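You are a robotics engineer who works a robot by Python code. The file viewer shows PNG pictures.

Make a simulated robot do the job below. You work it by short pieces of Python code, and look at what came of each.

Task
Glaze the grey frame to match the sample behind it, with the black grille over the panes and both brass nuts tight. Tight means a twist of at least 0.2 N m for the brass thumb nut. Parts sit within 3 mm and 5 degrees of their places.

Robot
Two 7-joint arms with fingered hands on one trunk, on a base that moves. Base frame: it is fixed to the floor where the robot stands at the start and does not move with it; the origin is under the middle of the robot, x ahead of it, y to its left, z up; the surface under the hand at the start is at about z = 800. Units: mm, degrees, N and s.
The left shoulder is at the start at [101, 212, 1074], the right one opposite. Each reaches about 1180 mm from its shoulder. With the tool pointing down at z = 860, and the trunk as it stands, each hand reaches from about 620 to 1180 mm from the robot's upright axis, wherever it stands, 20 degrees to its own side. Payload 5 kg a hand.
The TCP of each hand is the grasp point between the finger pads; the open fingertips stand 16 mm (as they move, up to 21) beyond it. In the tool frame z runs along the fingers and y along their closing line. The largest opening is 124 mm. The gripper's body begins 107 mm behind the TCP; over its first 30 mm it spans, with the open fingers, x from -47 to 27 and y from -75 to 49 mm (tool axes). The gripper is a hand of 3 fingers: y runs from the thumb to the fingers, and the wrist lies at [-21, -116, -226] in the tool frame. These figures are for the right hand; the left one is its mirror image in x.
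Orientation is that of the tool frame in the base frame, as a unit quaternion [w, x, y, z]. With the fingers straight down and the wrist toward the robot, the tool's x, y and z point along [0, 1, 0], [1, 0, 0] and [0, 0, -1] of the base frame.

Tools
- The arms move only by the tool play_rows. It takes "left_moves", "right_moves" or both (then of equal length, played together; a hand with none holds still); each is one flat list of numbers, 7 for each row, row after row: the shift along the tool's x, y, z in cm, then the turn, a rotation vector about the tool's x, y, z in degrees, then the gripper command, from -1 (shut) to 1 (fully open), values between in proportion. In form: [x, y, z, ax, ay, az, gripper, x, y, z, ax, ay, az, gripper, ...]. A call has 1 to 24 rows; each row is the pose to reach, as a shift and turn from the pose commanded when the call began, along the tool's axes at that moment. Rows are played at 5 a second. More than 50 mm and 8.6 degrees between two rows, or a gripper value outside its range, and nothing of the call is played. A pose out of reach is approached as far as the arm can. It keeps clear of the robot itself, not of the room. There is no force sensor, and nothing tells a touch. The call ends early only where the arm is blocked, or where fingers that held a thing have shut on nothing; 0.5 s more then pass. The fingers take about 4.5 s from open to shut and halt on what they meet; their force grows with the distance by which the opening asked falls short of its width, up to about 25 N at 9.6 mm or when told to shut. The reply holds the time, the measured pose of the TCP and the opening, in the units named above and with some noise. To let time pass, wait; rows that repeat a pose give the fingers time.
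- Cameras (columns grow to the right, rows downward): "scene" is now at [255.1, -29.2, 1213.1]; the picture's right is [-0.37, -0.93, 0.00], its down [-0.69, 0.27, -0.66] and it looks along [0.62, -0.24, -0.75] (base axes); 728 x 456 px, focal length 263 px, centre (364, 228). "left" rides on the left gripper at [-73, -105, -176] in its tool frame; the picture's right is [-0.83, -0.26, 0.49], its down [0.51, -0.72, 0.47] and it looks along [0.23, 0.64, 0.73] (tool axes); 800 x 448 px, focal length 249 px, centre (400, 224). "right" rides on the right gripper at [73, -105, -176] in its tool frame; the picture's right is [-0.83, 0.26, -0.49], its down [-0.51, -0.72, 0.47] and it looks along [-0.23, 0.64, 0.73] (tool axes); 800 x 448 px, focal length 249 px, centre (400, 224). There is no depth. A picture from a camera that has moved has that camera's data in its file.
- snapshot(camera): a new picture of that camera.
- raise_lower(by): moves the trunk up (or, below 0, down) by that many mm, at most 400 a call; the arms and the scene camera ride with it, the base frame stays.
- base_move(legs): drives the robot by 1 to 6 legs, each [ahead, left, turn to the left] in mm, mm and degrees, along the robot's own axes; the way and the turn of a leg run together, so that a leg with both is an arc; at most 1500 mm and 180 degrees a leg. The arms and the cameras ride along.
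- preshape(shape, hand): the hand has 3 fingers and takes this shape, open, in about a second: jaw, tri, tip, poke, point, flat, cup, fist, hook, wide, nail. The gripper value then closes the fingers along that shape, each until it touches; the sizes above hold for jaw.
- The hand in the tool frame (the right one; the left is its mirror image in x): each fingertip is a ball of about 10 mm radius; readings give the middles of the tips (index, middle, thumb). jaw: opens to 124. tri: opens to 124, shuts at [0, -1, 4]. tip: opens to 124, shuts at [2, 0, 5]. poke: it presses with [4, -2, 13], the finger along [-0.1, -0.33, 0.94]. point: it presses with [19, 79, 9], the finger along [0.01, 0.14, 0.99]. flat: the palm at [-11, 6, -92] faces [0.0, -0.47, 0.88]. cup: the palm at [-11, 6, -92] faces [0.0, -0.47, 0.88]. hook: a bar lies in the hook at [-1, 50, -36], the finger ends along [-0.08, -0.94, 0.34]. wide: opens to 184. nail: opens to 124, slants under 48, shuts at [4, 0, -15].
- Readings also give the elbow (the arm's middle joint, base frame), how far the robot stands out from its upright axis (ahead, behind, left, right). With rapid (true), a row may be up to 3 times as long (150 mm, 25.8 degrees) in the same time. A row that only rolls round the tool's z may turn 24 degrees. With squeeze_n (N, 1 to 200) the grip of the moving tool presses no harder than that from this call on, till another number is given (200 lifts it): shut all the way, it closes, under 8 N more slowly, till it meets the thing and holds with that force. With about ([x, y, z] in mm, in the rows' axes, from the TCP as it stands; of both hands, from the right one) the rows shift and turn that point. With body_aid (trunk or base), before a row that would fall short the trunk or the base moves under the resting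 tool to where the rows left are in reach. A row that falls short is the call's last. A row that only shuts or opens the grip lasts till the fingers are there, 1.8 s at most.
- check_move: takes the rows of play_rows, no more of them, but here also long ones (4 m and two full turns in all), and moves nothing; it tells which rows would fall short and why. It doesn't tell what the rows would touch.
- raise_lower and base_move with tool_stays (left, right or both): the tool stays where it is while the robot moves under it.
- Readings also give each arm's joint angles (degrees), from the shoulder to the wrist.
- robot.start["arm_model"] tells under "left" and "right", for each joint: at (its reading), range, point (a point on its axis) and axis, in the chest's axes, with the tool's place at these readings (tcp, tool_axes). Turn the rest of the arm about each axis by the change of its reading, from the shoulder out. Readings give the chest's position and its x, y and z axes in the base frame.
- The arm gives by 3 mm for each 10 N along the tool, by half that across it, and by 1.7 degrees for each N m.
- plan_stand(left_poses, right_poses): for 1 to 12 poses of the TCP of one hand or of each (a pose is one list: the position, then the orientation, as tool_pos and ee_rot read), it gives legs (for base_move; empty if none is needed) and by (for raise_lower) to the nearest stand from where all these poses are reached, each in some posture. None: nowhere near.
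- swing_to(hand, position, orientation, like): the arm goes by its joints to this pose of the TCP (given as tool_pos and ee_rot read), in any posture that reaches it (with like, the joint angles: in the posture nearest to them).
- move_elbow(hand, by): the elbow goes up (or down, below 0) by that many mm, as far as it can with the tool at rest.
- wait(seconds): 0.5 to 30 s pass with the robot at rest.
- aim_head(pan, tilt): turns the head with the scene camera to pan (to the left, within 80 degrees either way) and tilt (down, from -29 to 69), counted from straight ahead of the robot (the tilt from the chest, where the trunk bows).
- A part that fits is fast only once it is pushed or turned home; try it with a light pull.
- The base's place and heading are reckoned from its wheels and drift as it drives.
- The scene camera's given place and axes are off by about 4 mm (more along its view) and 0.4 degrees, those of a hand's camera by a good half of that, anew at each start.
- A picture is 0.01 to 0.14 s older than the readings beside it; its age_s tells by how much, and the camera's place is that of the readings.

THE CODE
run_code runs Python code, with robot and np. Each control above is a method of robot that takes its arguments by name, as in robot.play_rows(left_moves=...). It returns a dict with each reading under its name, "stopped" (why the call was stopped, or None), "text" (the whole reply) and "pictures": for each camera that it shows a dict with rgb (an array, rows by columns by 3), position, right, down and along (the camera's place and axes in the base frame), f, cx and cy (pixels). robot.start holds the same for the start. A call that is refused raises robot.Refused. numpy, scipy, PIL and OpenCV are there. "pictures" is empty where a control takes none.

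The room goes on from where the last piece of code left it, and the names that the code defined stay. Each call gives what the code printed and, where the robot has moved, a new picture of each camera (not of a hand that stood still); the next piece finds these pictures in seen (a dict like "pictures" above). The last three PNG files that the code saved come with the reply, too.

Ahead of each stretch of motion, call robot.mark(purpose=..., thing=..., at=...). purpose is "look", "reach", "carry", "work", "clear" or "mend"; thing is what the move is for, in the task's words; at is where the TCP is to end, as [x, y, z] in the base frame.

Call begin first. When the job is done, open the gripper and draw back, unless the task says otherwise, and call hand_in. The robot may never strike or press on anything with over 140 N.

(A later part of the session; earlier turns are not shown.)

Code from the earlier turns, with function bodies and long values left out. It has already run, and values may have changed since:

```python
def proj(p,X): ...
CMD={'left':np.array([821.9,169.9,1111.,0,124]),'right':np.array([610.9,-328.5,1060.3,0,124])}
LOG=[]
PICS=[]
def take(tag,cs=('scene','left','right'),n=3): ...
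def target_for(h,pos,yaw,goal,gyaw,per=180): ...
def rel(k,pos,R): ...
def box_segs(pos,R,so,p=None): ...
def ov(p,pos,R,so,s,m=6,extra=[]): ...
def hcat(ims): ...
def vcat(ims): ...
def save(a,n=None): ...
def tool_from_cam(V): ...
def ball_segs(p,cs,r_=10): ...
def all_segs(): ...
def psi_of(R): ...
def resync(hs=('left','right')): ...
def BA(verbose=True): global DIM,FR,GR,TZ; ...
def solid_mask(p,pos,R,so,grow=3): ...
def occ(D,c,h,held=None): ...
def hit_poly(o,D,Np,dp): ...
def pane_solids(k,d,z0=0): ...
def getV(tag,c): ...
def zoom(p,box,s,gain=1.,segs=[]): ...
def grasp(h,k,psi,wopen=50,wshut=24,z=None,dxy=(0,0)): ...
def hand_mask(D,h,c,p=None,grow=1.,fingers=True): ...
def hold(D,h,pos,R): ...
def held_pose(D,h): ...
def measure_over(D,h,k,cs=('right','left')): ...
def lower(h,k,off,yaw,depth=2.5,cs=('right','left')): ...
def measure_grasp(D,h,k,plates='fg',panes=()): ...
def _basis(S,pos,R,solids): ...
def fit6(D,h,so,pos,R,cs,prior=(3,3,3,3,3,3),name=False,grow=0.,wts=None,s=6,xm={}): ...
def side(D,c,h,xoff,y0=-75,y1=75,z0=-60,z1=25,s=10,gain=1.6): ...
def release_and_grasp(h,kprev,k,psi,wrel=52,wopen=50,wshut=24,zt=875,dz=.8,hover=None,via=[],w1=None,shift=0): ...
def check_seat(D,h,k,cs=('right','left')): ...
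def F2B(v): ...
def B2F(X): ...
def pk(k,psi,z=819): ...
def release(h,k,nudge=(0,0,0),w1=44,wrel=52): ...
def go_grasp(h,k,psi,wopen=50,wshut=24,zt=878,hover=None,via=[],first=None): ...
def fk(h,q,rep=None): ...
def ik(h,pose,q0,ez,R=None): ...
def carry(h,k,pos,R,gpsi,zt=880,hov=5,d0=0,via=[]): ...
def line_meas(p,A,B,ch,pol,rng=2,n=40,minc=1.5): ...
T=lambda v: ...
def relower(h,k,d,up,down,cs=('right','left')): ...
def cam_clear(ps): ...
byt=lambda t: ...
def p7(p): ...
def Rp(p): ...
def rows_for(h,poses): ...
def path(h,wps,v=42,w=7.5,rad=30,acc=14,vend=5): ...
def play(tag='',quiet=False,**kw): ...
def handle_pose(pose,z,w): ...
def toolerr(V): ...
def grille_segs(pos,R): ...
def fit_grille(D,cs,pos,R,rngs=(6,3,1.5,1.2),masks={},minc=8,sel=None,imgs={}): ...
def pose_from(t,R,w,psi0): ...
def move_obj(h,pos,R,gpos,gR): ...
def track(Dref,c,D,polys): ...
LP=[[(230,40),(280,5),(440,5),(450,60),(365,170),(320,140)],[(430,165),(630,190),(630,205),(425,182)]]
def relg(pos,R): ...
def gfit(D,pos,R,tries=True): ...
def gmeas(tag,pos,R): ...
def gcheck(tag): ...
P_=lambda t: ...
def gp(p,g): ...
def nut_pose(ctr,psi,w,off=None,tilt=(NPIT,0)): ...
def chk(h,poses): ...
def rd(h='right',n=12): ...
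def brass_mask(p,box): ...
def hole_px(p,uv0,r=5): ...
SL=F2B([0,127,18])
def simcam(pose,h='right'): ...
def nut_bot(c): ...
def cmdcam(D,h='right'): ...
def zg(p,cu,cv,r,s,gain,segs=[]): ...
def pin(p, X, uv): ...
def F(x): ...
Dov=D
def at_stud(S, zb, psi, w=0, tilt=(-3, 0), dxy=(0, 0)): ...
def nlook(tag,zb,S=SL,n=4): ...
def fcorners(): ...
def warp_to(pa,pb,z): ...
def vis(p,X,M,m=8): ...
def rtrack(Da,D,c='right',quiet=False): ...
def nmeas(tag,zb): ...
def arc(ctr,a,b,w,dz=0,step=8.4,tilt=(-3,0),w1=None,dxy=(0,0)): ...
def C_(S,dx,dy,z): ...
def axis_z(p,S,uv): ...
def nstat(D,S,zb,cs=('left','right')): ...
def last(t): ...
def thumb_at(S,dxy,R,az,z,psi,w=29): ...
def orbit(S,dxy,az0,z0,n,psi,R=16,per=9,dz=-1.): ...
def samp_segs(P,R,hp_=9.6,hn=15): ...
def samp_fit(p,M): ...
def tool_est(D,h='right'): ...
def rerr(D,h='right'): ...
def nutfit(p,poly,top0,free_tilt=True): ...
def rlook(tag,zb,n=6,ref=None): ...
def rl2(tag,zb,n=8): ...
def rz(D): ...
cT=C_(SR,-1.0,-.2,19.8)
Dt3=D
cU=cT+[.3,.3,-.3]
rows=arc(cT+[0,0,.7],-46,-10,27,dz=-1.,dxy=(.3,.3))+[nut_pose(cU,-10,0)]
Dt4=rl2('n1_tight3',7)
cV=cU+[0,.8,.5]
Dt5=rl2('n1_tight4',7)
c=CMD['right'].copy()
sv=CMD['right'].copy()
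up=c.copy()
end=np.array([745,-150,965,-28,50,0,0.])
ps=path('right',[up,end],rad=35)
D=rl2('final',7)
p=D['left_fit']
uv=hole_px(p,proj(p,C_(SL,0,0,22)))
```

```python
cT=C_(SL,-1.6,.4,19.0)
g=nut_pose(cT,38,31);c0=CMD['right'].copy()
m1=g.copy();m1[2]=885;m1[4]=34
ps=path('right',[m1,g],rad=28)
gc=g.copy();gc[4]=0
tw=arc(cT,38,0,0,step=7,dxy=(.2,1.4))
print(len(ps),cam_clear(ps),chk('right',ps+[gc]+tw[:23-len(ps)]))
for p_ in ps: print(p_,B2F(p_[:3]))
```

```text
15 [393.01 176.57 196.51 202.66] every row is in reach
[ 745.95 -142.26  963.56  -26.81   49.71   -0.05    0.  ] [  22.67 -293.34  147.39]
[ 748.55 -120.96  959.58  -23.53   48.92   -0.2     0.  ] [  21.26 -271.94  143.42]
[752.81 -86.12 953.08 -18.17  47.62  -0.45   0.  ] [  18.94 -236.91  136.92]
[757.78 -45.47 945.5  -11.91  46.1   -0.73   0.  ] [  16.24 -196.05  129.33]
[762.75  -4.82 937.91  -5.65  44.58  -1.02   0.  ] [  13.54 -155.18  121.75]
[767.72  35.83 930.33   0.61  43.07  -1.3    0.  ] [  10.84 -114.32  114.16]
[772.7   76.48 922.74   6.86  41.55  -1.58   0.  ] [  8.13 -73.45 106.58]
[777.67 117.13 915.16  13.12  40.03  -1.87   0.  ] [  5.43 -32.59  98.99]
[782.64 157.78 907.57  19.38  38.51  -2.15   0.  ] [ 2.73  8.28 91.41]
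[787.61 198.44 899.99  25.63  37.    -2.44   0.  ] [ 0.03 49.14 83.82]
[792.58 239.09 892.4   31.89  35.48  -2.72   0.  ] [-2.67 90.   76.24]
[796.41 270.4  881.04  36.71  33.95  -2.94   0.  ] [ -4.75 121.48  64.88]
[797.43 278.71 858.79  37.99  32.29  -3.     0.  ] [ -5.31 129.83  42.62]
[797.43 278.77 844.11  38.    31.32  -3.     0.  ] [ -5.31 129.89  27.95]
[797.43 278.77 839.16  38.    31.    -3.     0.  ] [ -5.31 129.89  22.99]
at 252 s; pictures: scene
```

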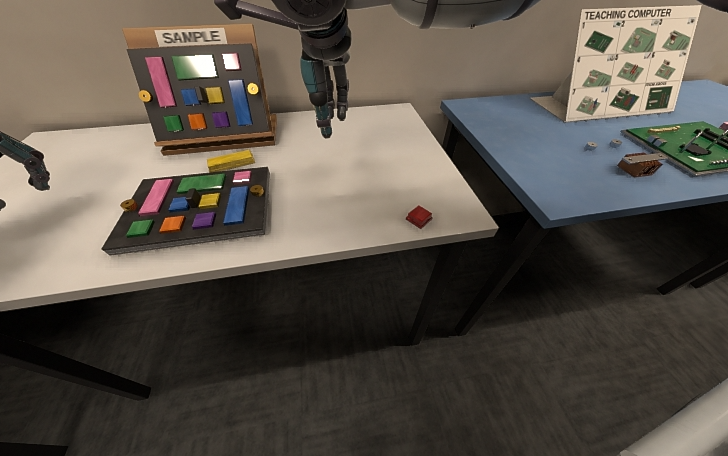

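```python
cT=C_(SL,-1.6,.4,19.3)
g=nut_pose(cT,32,28);m1=g.copy();m1[2]=887;m1[4]=31
ps=path('right',[m1,g],rad=26);gc=g.copy();gc[4]=0
tw=arc(cT,32,-8,0,step=7,dxy=(.4,1.3))
robot.mark(purpose='reach',thing='brass nut',at=[float(v) for v in g[:3]])
play('n2_last_grip',right=ps+[gc],squeeze_n=27)
robot.mark(purpose='work',thing='brass nut',at=[float(v) for v in tw[-1][:3]])
play('n2_last',right=tw)
Dl,pr,pl=nlook('n2_last',7)
rtrack(last('n2_rel'),Dl);nstat(Dl,SL,7,('left',));print(tool_est(Dl),rerr(Dl))
```

```text
89 n2_last_grip right t 256.5 cmd [797.81 279.07 839.46  32.     0.    -3.     0.  ] err [0.99 0.83 1.04] [-0.04  0.38 -0.15] w 15.0 [[9.4, 11.2, 3.4], [-14.7, 15.7, 5.1], [-0.3, -20.4, 2.2]] [135.7, 5.7, -102.0, 85.4, -114.4, 55.0, -120.2]
90 n2_last right t 258.3 cmd [801.24 281.23 839.46  -8.     0.    -3.     0.  ] err [1.06 2.17 1.34] [-0.1   0.25  0.13] w 12.3 [[8.1, 8.0, 2.7], [-14.0, 16.4, 5.4], [0.2, -16.4, 2.0]] [133.7, -3.3, -99.3, 79.6, -121.9, 83.6, -85.0]
track left 66 [ 0.13 -0.49] [-0.41  0.07  0.36 -0.05  0.04 -0.07] 0.11100000000000002
rtrack 14 [-0.46 -1.78 -0.41  0.14 -0.04 -0.09] 0.13
left nut bottom 7.89 [ 0.04 -0.01] [506.53 152.8 ]
grip centre actual [ 1.2   2.58 19.75] cmd [-1.2  1.7 19.3]
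[ 1.48  1.51  1.08 -0.2   0.03  0.21] (array([-0.2 ,  0.1 ,  0.06]), array([-0.1 ,  0.25,  0.13]))
at 258 s; pictures: scene, right, v133.png
```

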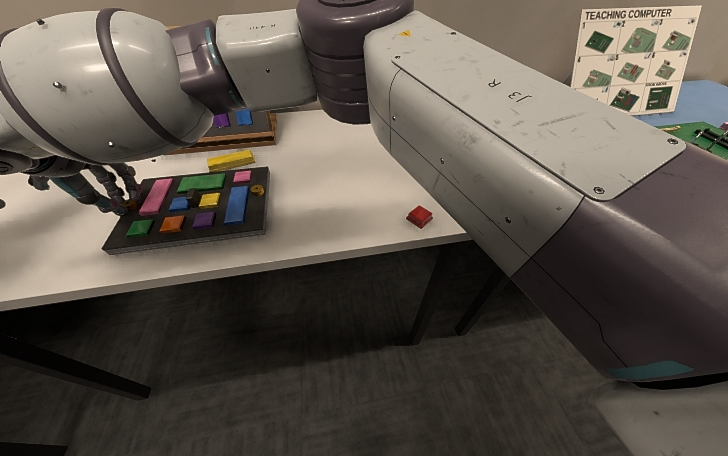

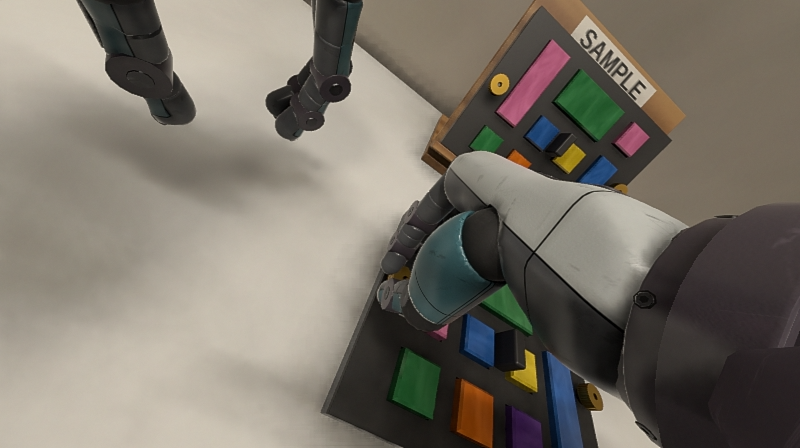

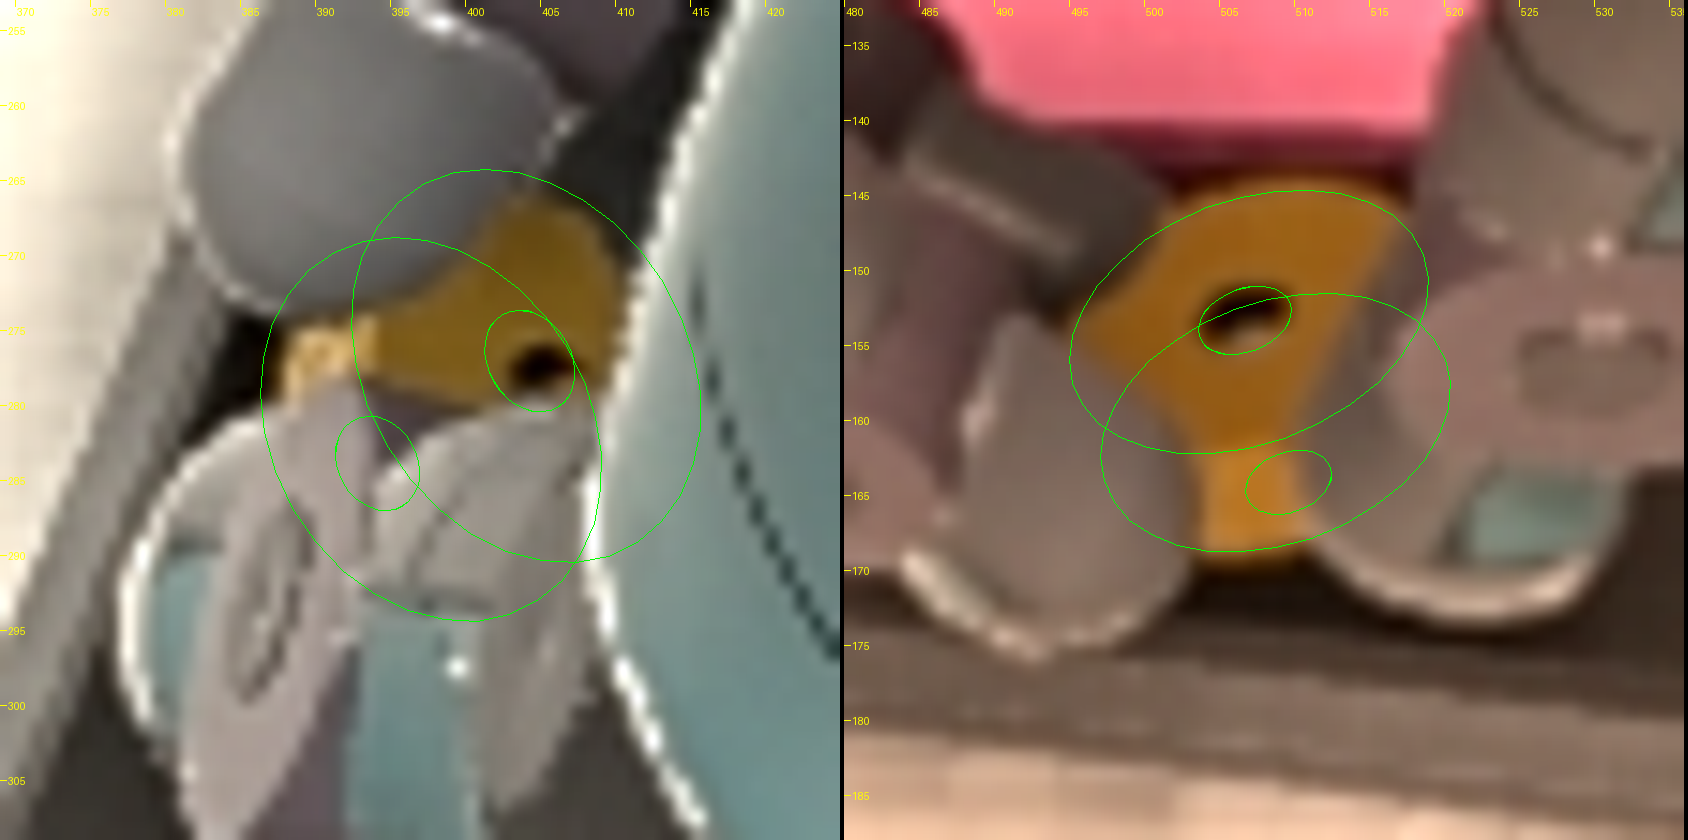

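```python
cV=cT+[.4,1.3,0]
play('n2_last2',right=arc(cV,-8,-22,0,step=6,dxy=(0,-.3)))
Dl2,pr,pl=nlook('n2_last2',7)
rtrack(Dl,Dl2);print(tool_est(Dl2),rerr(Dl2))
def circ(t):
    t=np.array(t)[:,:2];c=np.linalg.solve(2*(t[1:]-t[0]),(t[1:]**2).sum(1)-(t[0]**2).sum());return c,np.linalg.norm(t[0]-c).round(1),np.degrees(np.arctan2(*(t-c).T)).round(0)
for l in LOG[53:]:
    if l['cmd']['right'][4]==0: print(l['tag'],*circ(l['rep']['right_fingertips']),l['rep']['right_grip_width'])
```

```text
91 n2_last2 right t 259.5 cmd [802.34 280.71 839.46 -22.     0.    -3.     0.  ] err [1.76 2.49 1.64] [-0.14 -0.27  0.4 ] w 11.3 [[9.8, 4.8, 2.9], [-15.0, 17.7, 5.8], [0.6, -17.0, 2.2]] [128.1, -6.7, -92.8, 74.6, -127.4, 96.3, -78.6]
track left 66 [ 0.07 -0.33] [-0.06  0.41 -0.06 -0.03  0.01 -0.04] 0.088
rtrack 11 [-0.58 -1.6  -0.1   0.09 -0.07 -0.09] 0.18
[ 1.68  1.09  0.62 -0.24 -0.3   0.64] (array([-0.24, -0.27,  0.5 ]), array([-0.14, -0.27,  0.4 ]))
n2_down [-4.84 -0.26] 20.6 [ 42. -35. 165.] 15.9
n2_over [-4.97 -0.58] 20.3 [ 43. -30. 165.] 15.7
n2_tip [-4.97 -0.58] 20.3 [ 43. -30. 165.] 15.7
n2_on [-4.97 -0.58] 20.3 [ 43. -30. 165.] 15.7
n2_on2 [-4.97 -0.58] 20.3 [ 43. -30. 165.] 15.7
n2_on3 [-4.92 -0.11] 20.0 [ 44. -31. 165.] 15.7
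n2_turn1 [-5.26 -0.48] 19.9 [ 44. -32. 160.] 14.8
n2_turn2 [-5.69  2.32] 19.8 [ 44. -32. 161.] 20.4
n2_tgrip [-7.73 -0.45] 20.1 [ 50. -22. 154.] 15.3
n2_tight1 [-7.42 -0.19] 20.2 [ 52. -23. 155.] 15.4
n2_tgrip2 [-5.27  1.07] 19.4 [ 50. -32. 162.] 16.5
n2_tight2 [-9.79  1.09] 19.9 [ 64. -20. 155.] 13.5
n1_down [-6.48 -1.97] 19.2 [ 54. -29. 161.] 13.7
n1_over [-7.94 -2.96] 18.8 [ 56. -20. 155.] 11.1
n1_tip [-8.22 -2.37] 19.5 [ 60. -23. 155.] 11.1
n1_on [-8.24 -2.38] 19.5 [ 59. -23. 155.] 11.0
n1_turn1 [-7.25 -2.87] 18.9 [ 56. -30. 147.] 9.9
n1_tgrip [-4.1  0.8] 19.2 [ 44. -38. 164.] 15.4
n1_tight [-4.9  -0.15] 19.6 [ 46. -30. 170.] 15.5
n1_tgrip2 [-5.57  1.71] 19.1 [ 44. -32. 163.] 15.6
n1_tight2 [-5.96  1.89] 19.1 [ 58. -29. 163.] 15.4
n1_tight3 [-7.3   0.46] 19.2 [ 55. -24. 173.] 15.1
n1_tight4 [-5.59  2.02] 18.9 [ 63. -34. 177.] 14.4
n2_last_grip [-5.45 -1.53] 19.6 [ 49. -28. 165.] 15.0
n2_last [-7.72 -0.36] 17.9 [ 62. -21. 154.] 12.3
n2_last2 [-8.6  -0.28] 19.1 [ 75. -20. 151.] 11.3
at 259 s; pictures: scene, right, v134.png
```

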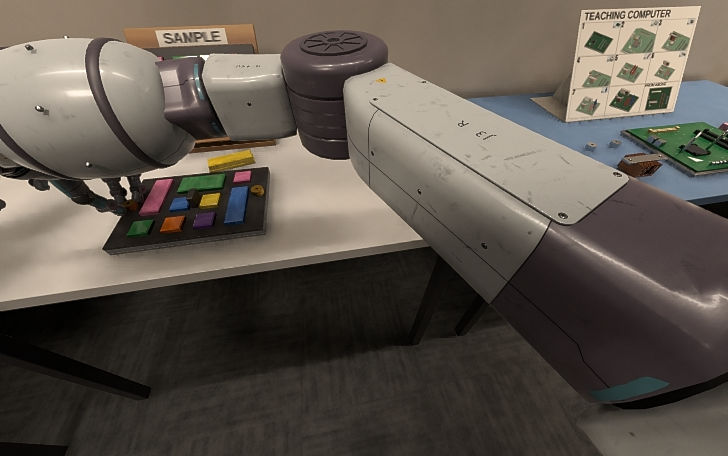

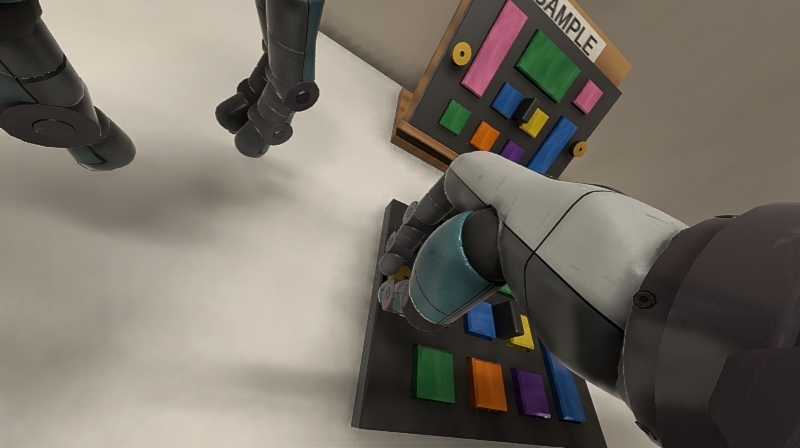

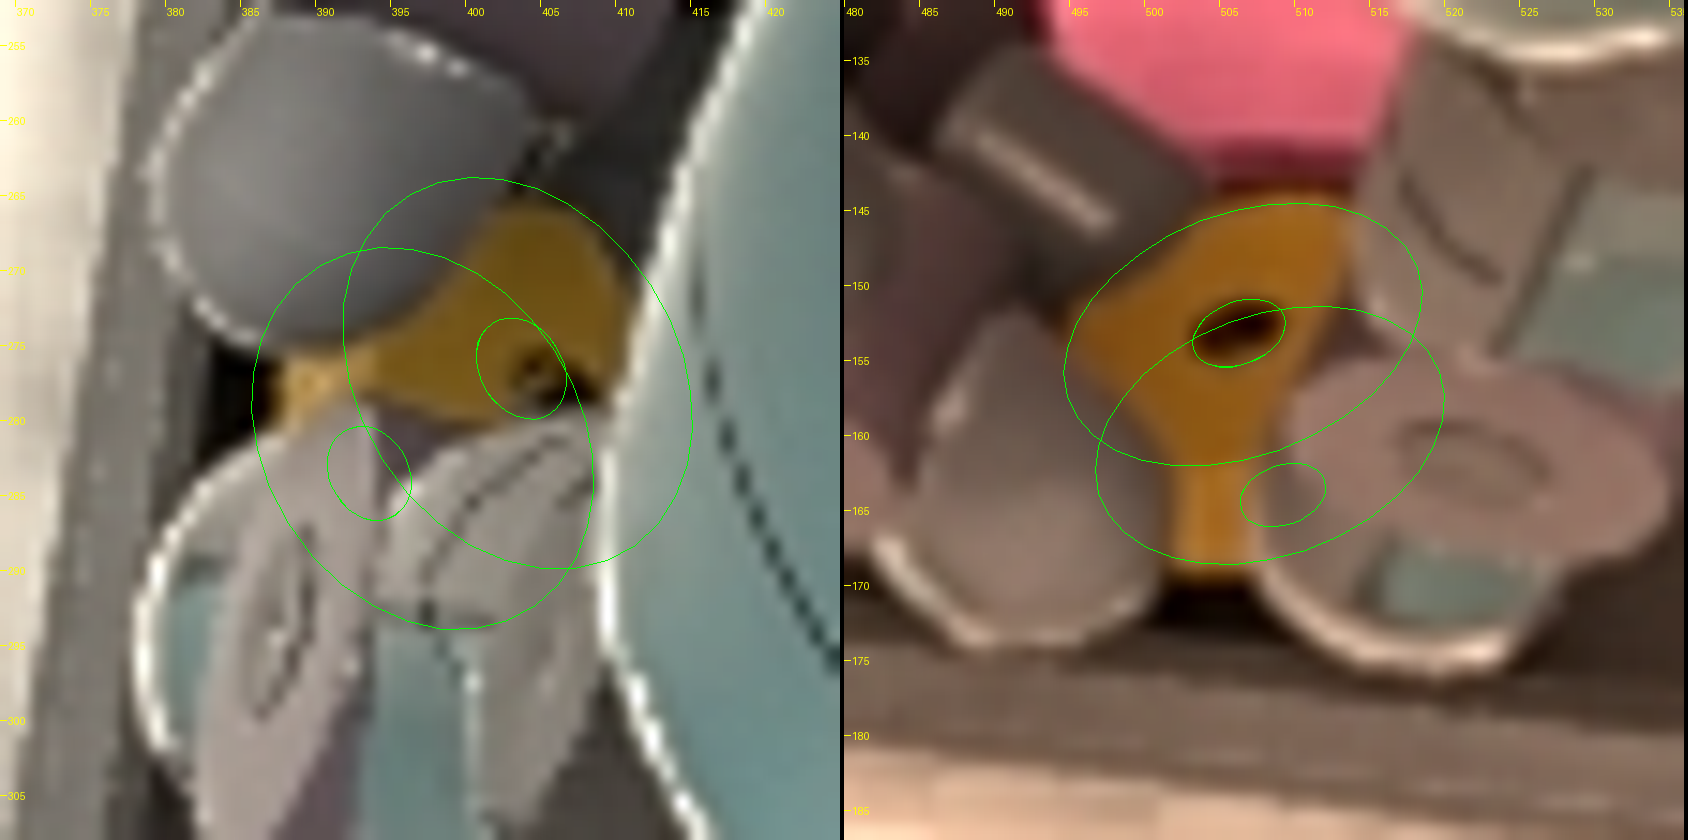

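```python
c=CMD['right'].copy();c[4]=29
end=np.array([760,130,985,-18,40,0,0.])
robot.mark(purpose='clear',thing='brass nut',at=[float(v) for v in end[:3]])
play('n2_rel2',right=[c])
Dl3,pr,pl=nlook('n2_rel2',7)
rtrack(Dl2,Dl3);nstat(Dl3,SL,7,('left',));print(tool_est(Dl3),rerr(Dl3),'spring-back',tool_est(Dl2)-tool_est(Dl3))
```

```text
92 n2_rel2 right t 261.0 cmd [802.34 280.71 839.46 -22.    29.    -3.     0.  ] err [-0.44 -1.41  1.44] [-0.03  0.2  -0.18] w 33.0 [[8.6, 24.6, 4.4], [-16.1, 24.2, 5.1], [0.4, -28.6, 2.5]] [128.1, -6.5, -92.6, 74.6, -127.0, 96.7, -78.3]
track left 66 [-0.1   0.44] [-0.04 -0.08 -0.21  0.05  0.01  0.05] 0.062
rtrack 16 [ 2.01 -0.66  0.56  0.    0.11 -0.  ] 0.07
left nut bottom 6.66 [ 0.15 -0.04] [506.01 154.15]
grip centre actual [ 0.14 -1.65 19.84] cmd [-1.2  1.4 19.3]
[ 0.64 -2.22  1.18 -0.09  0.05 -0.25] (array([ 0.01,  0.07, -0.2 ]), array([-0.03,  0.2 , -0.18])) spring-back [ 1.04  3.32 -0.57 -0.15 -0.34  0.89]
at 261 s; pictures: scene, right, v135.png
```

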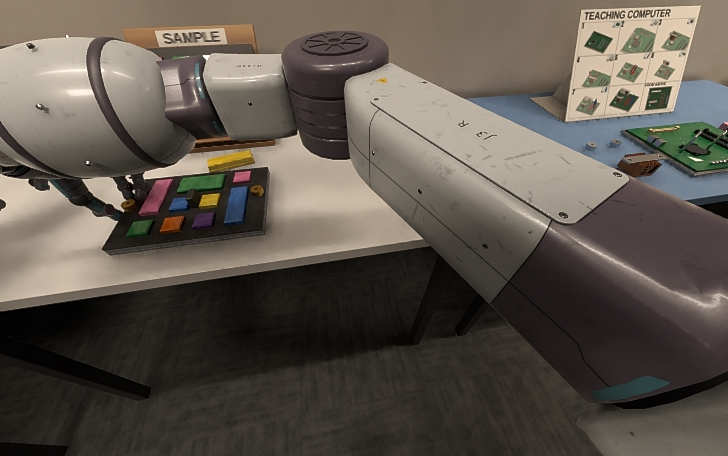

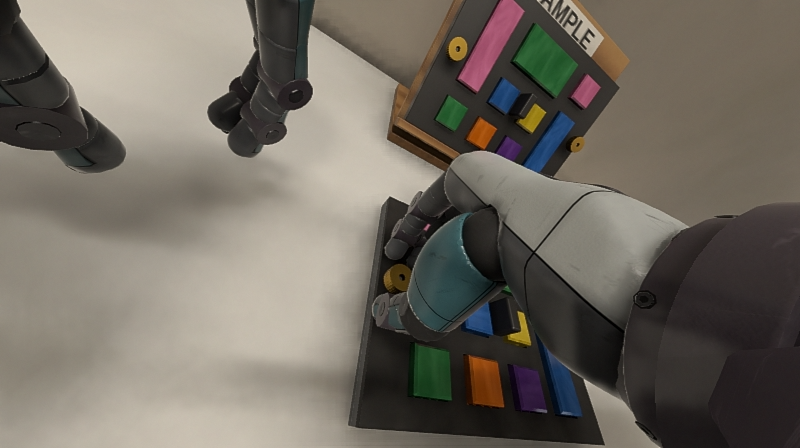

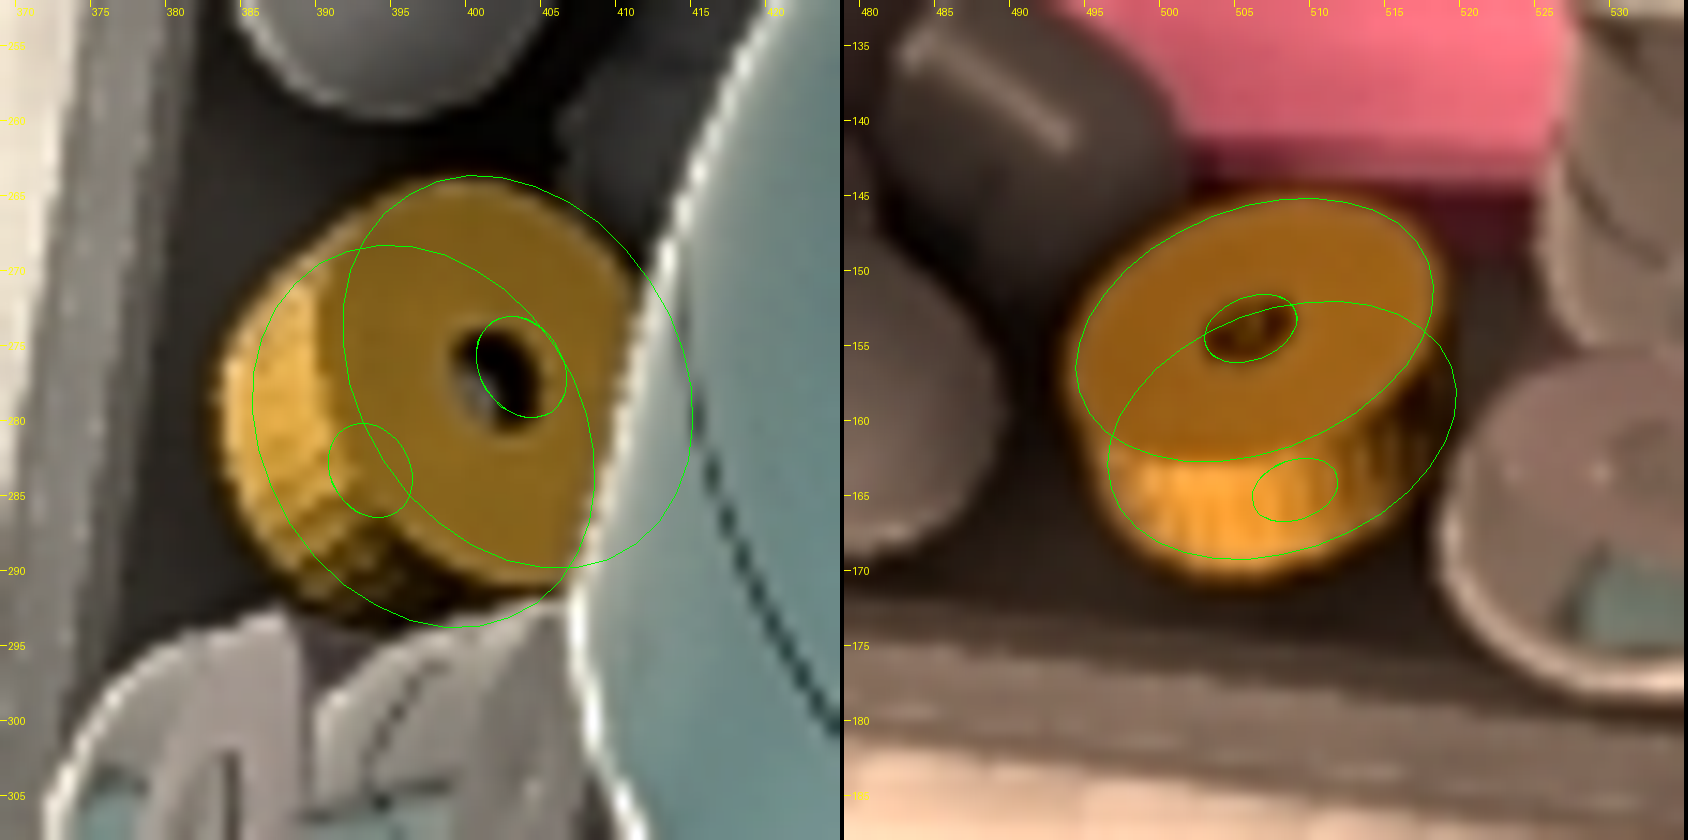

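```python
up=CMD['right'].copy();up[2]=905;up[4]=34
end=np.array([755,90,990,-18,44,0,0.])
ps=path('right',[up,end],rad=35)
for p_ in ps[-3:]: p_[4]=44
print(chk('right',ps))
robot.mark(purpose='clear',thing='brass nut',at=[float(v) for v in end[:3]])
play('final2',right=ps)
D=take('final2',n=6);track(Dov,'left',D,LP);p=D['left_fit']
print('right nut',rz(D),'left nut',axis_z(p,SL,hole_px(p,proj(p,C_(SL,0,0,22)))))
save(zoom(p,(190,0,720,215),3.4,1.4))
save(hcat([PICS[0]['scene']['rgb'],D['scene']['rgb']]))
```

```text
every row is in reach
93 final2 right t 263.7 cmd [755.  90. 990. -18.  44.   0.   0.] err [ 0.1 -0.3  1.5] [ 0.07 -0.09 -0.14] w 41.7 [[8.3, 31.5, 5.7], [-16.5, 31.7, 5.6], [0.1, -32.9, 3.9]] [140.5, 18.3, -88.0, 101.3, -113.0, 99.8, -82.7]
track left 66 [0.03 0.02] [-0.04  0.04  0.02  0.01  0.01 -0.01] 0.022
right nut (np.float64(6.6), np.float64(0.17)) left nut (np.float64(7.4), array([ 0.06, -0.02]))
at 264 s; pictures: scene, right, v136.png, v137.png
```

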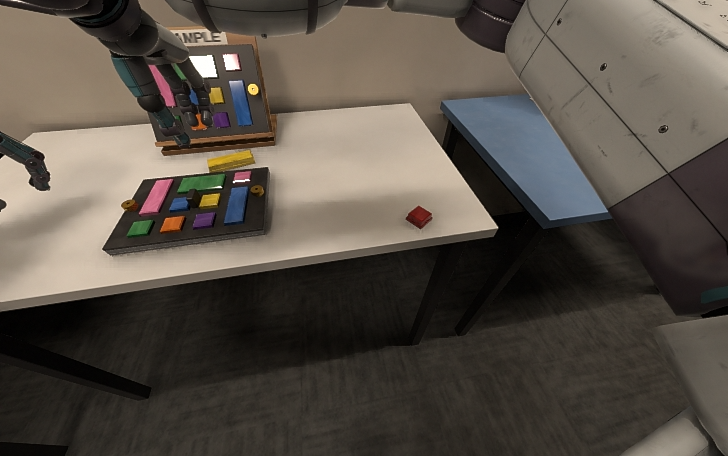

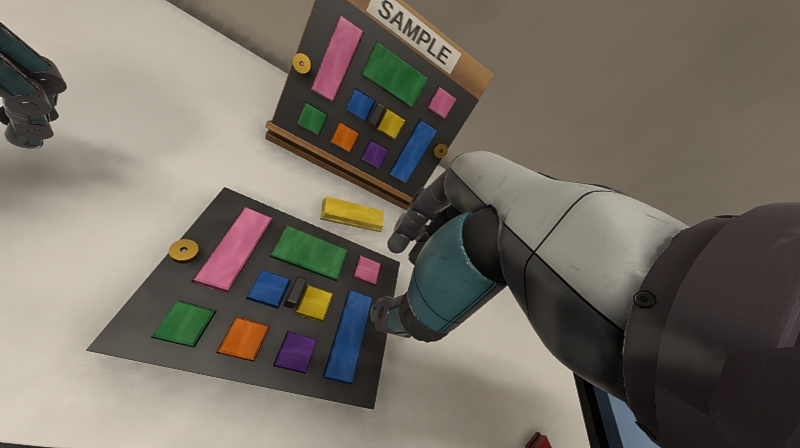

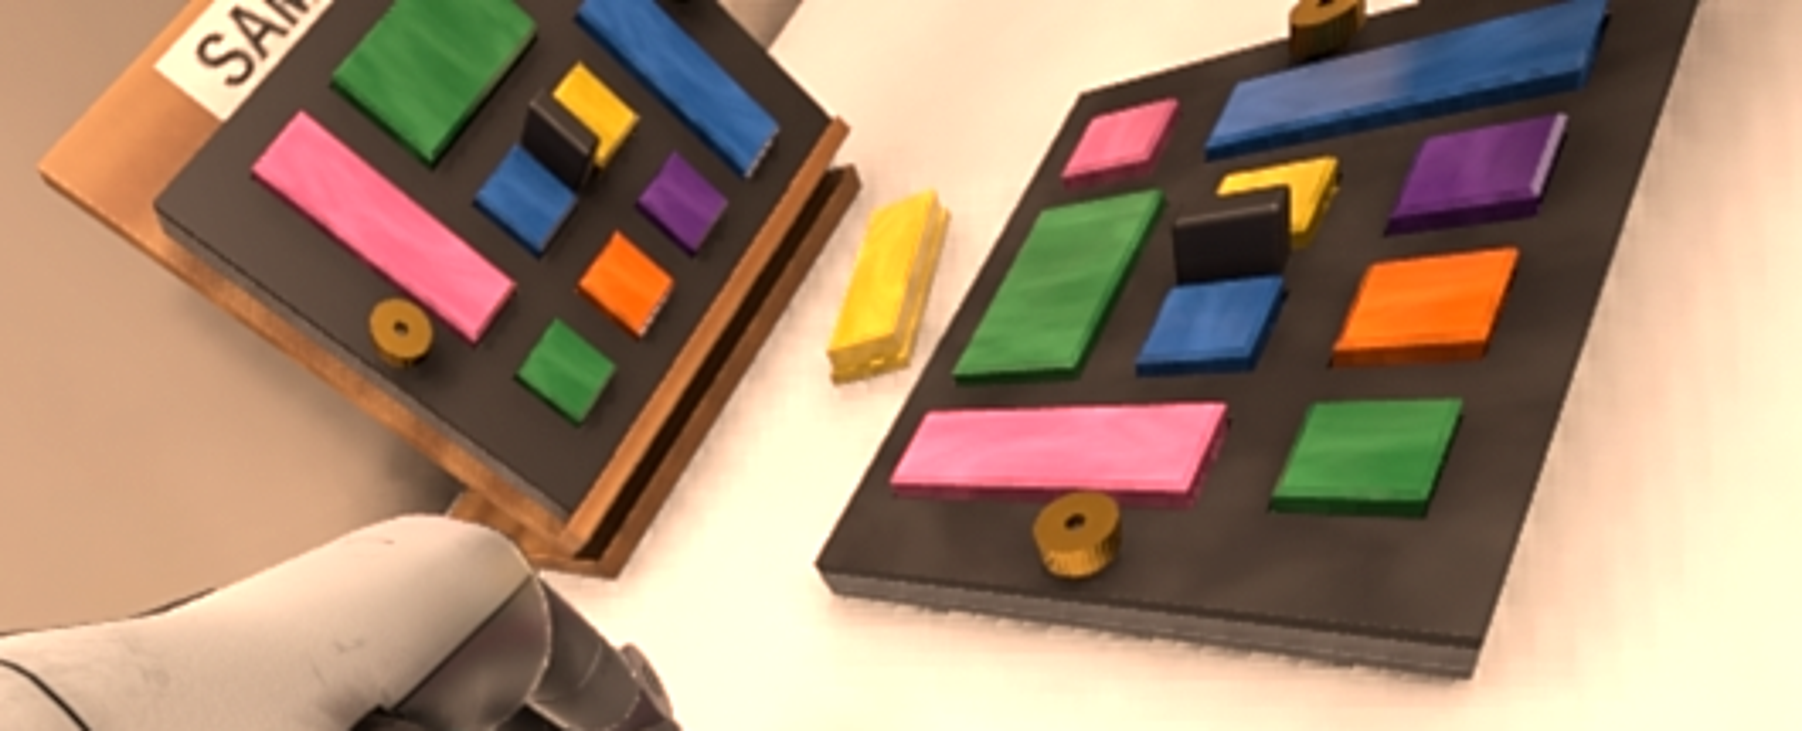

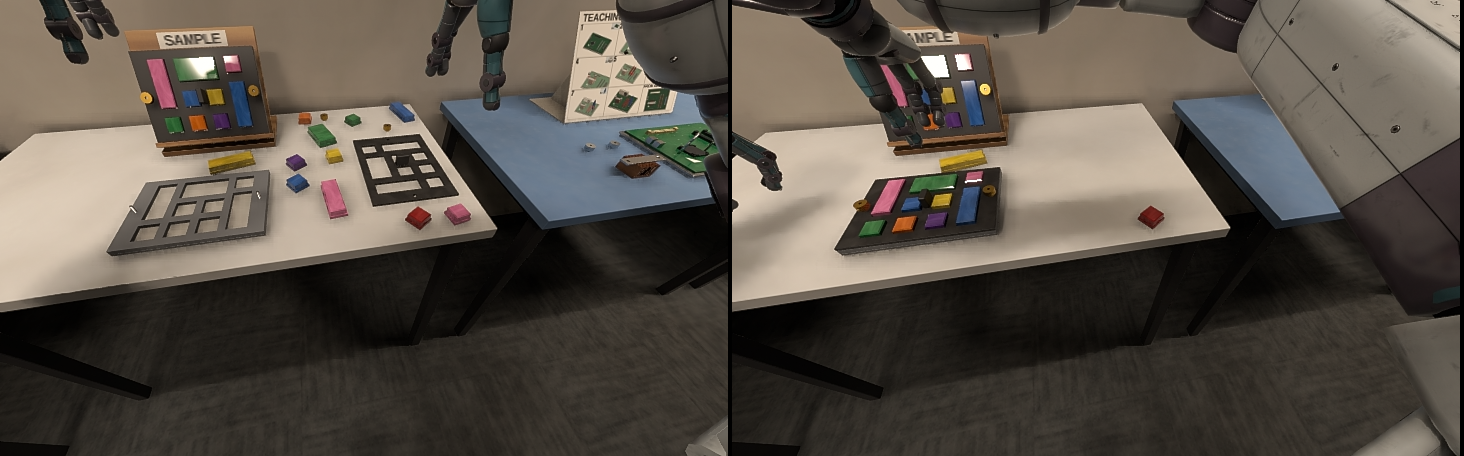

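Request:
hand_in()

```text
Handed in.
```

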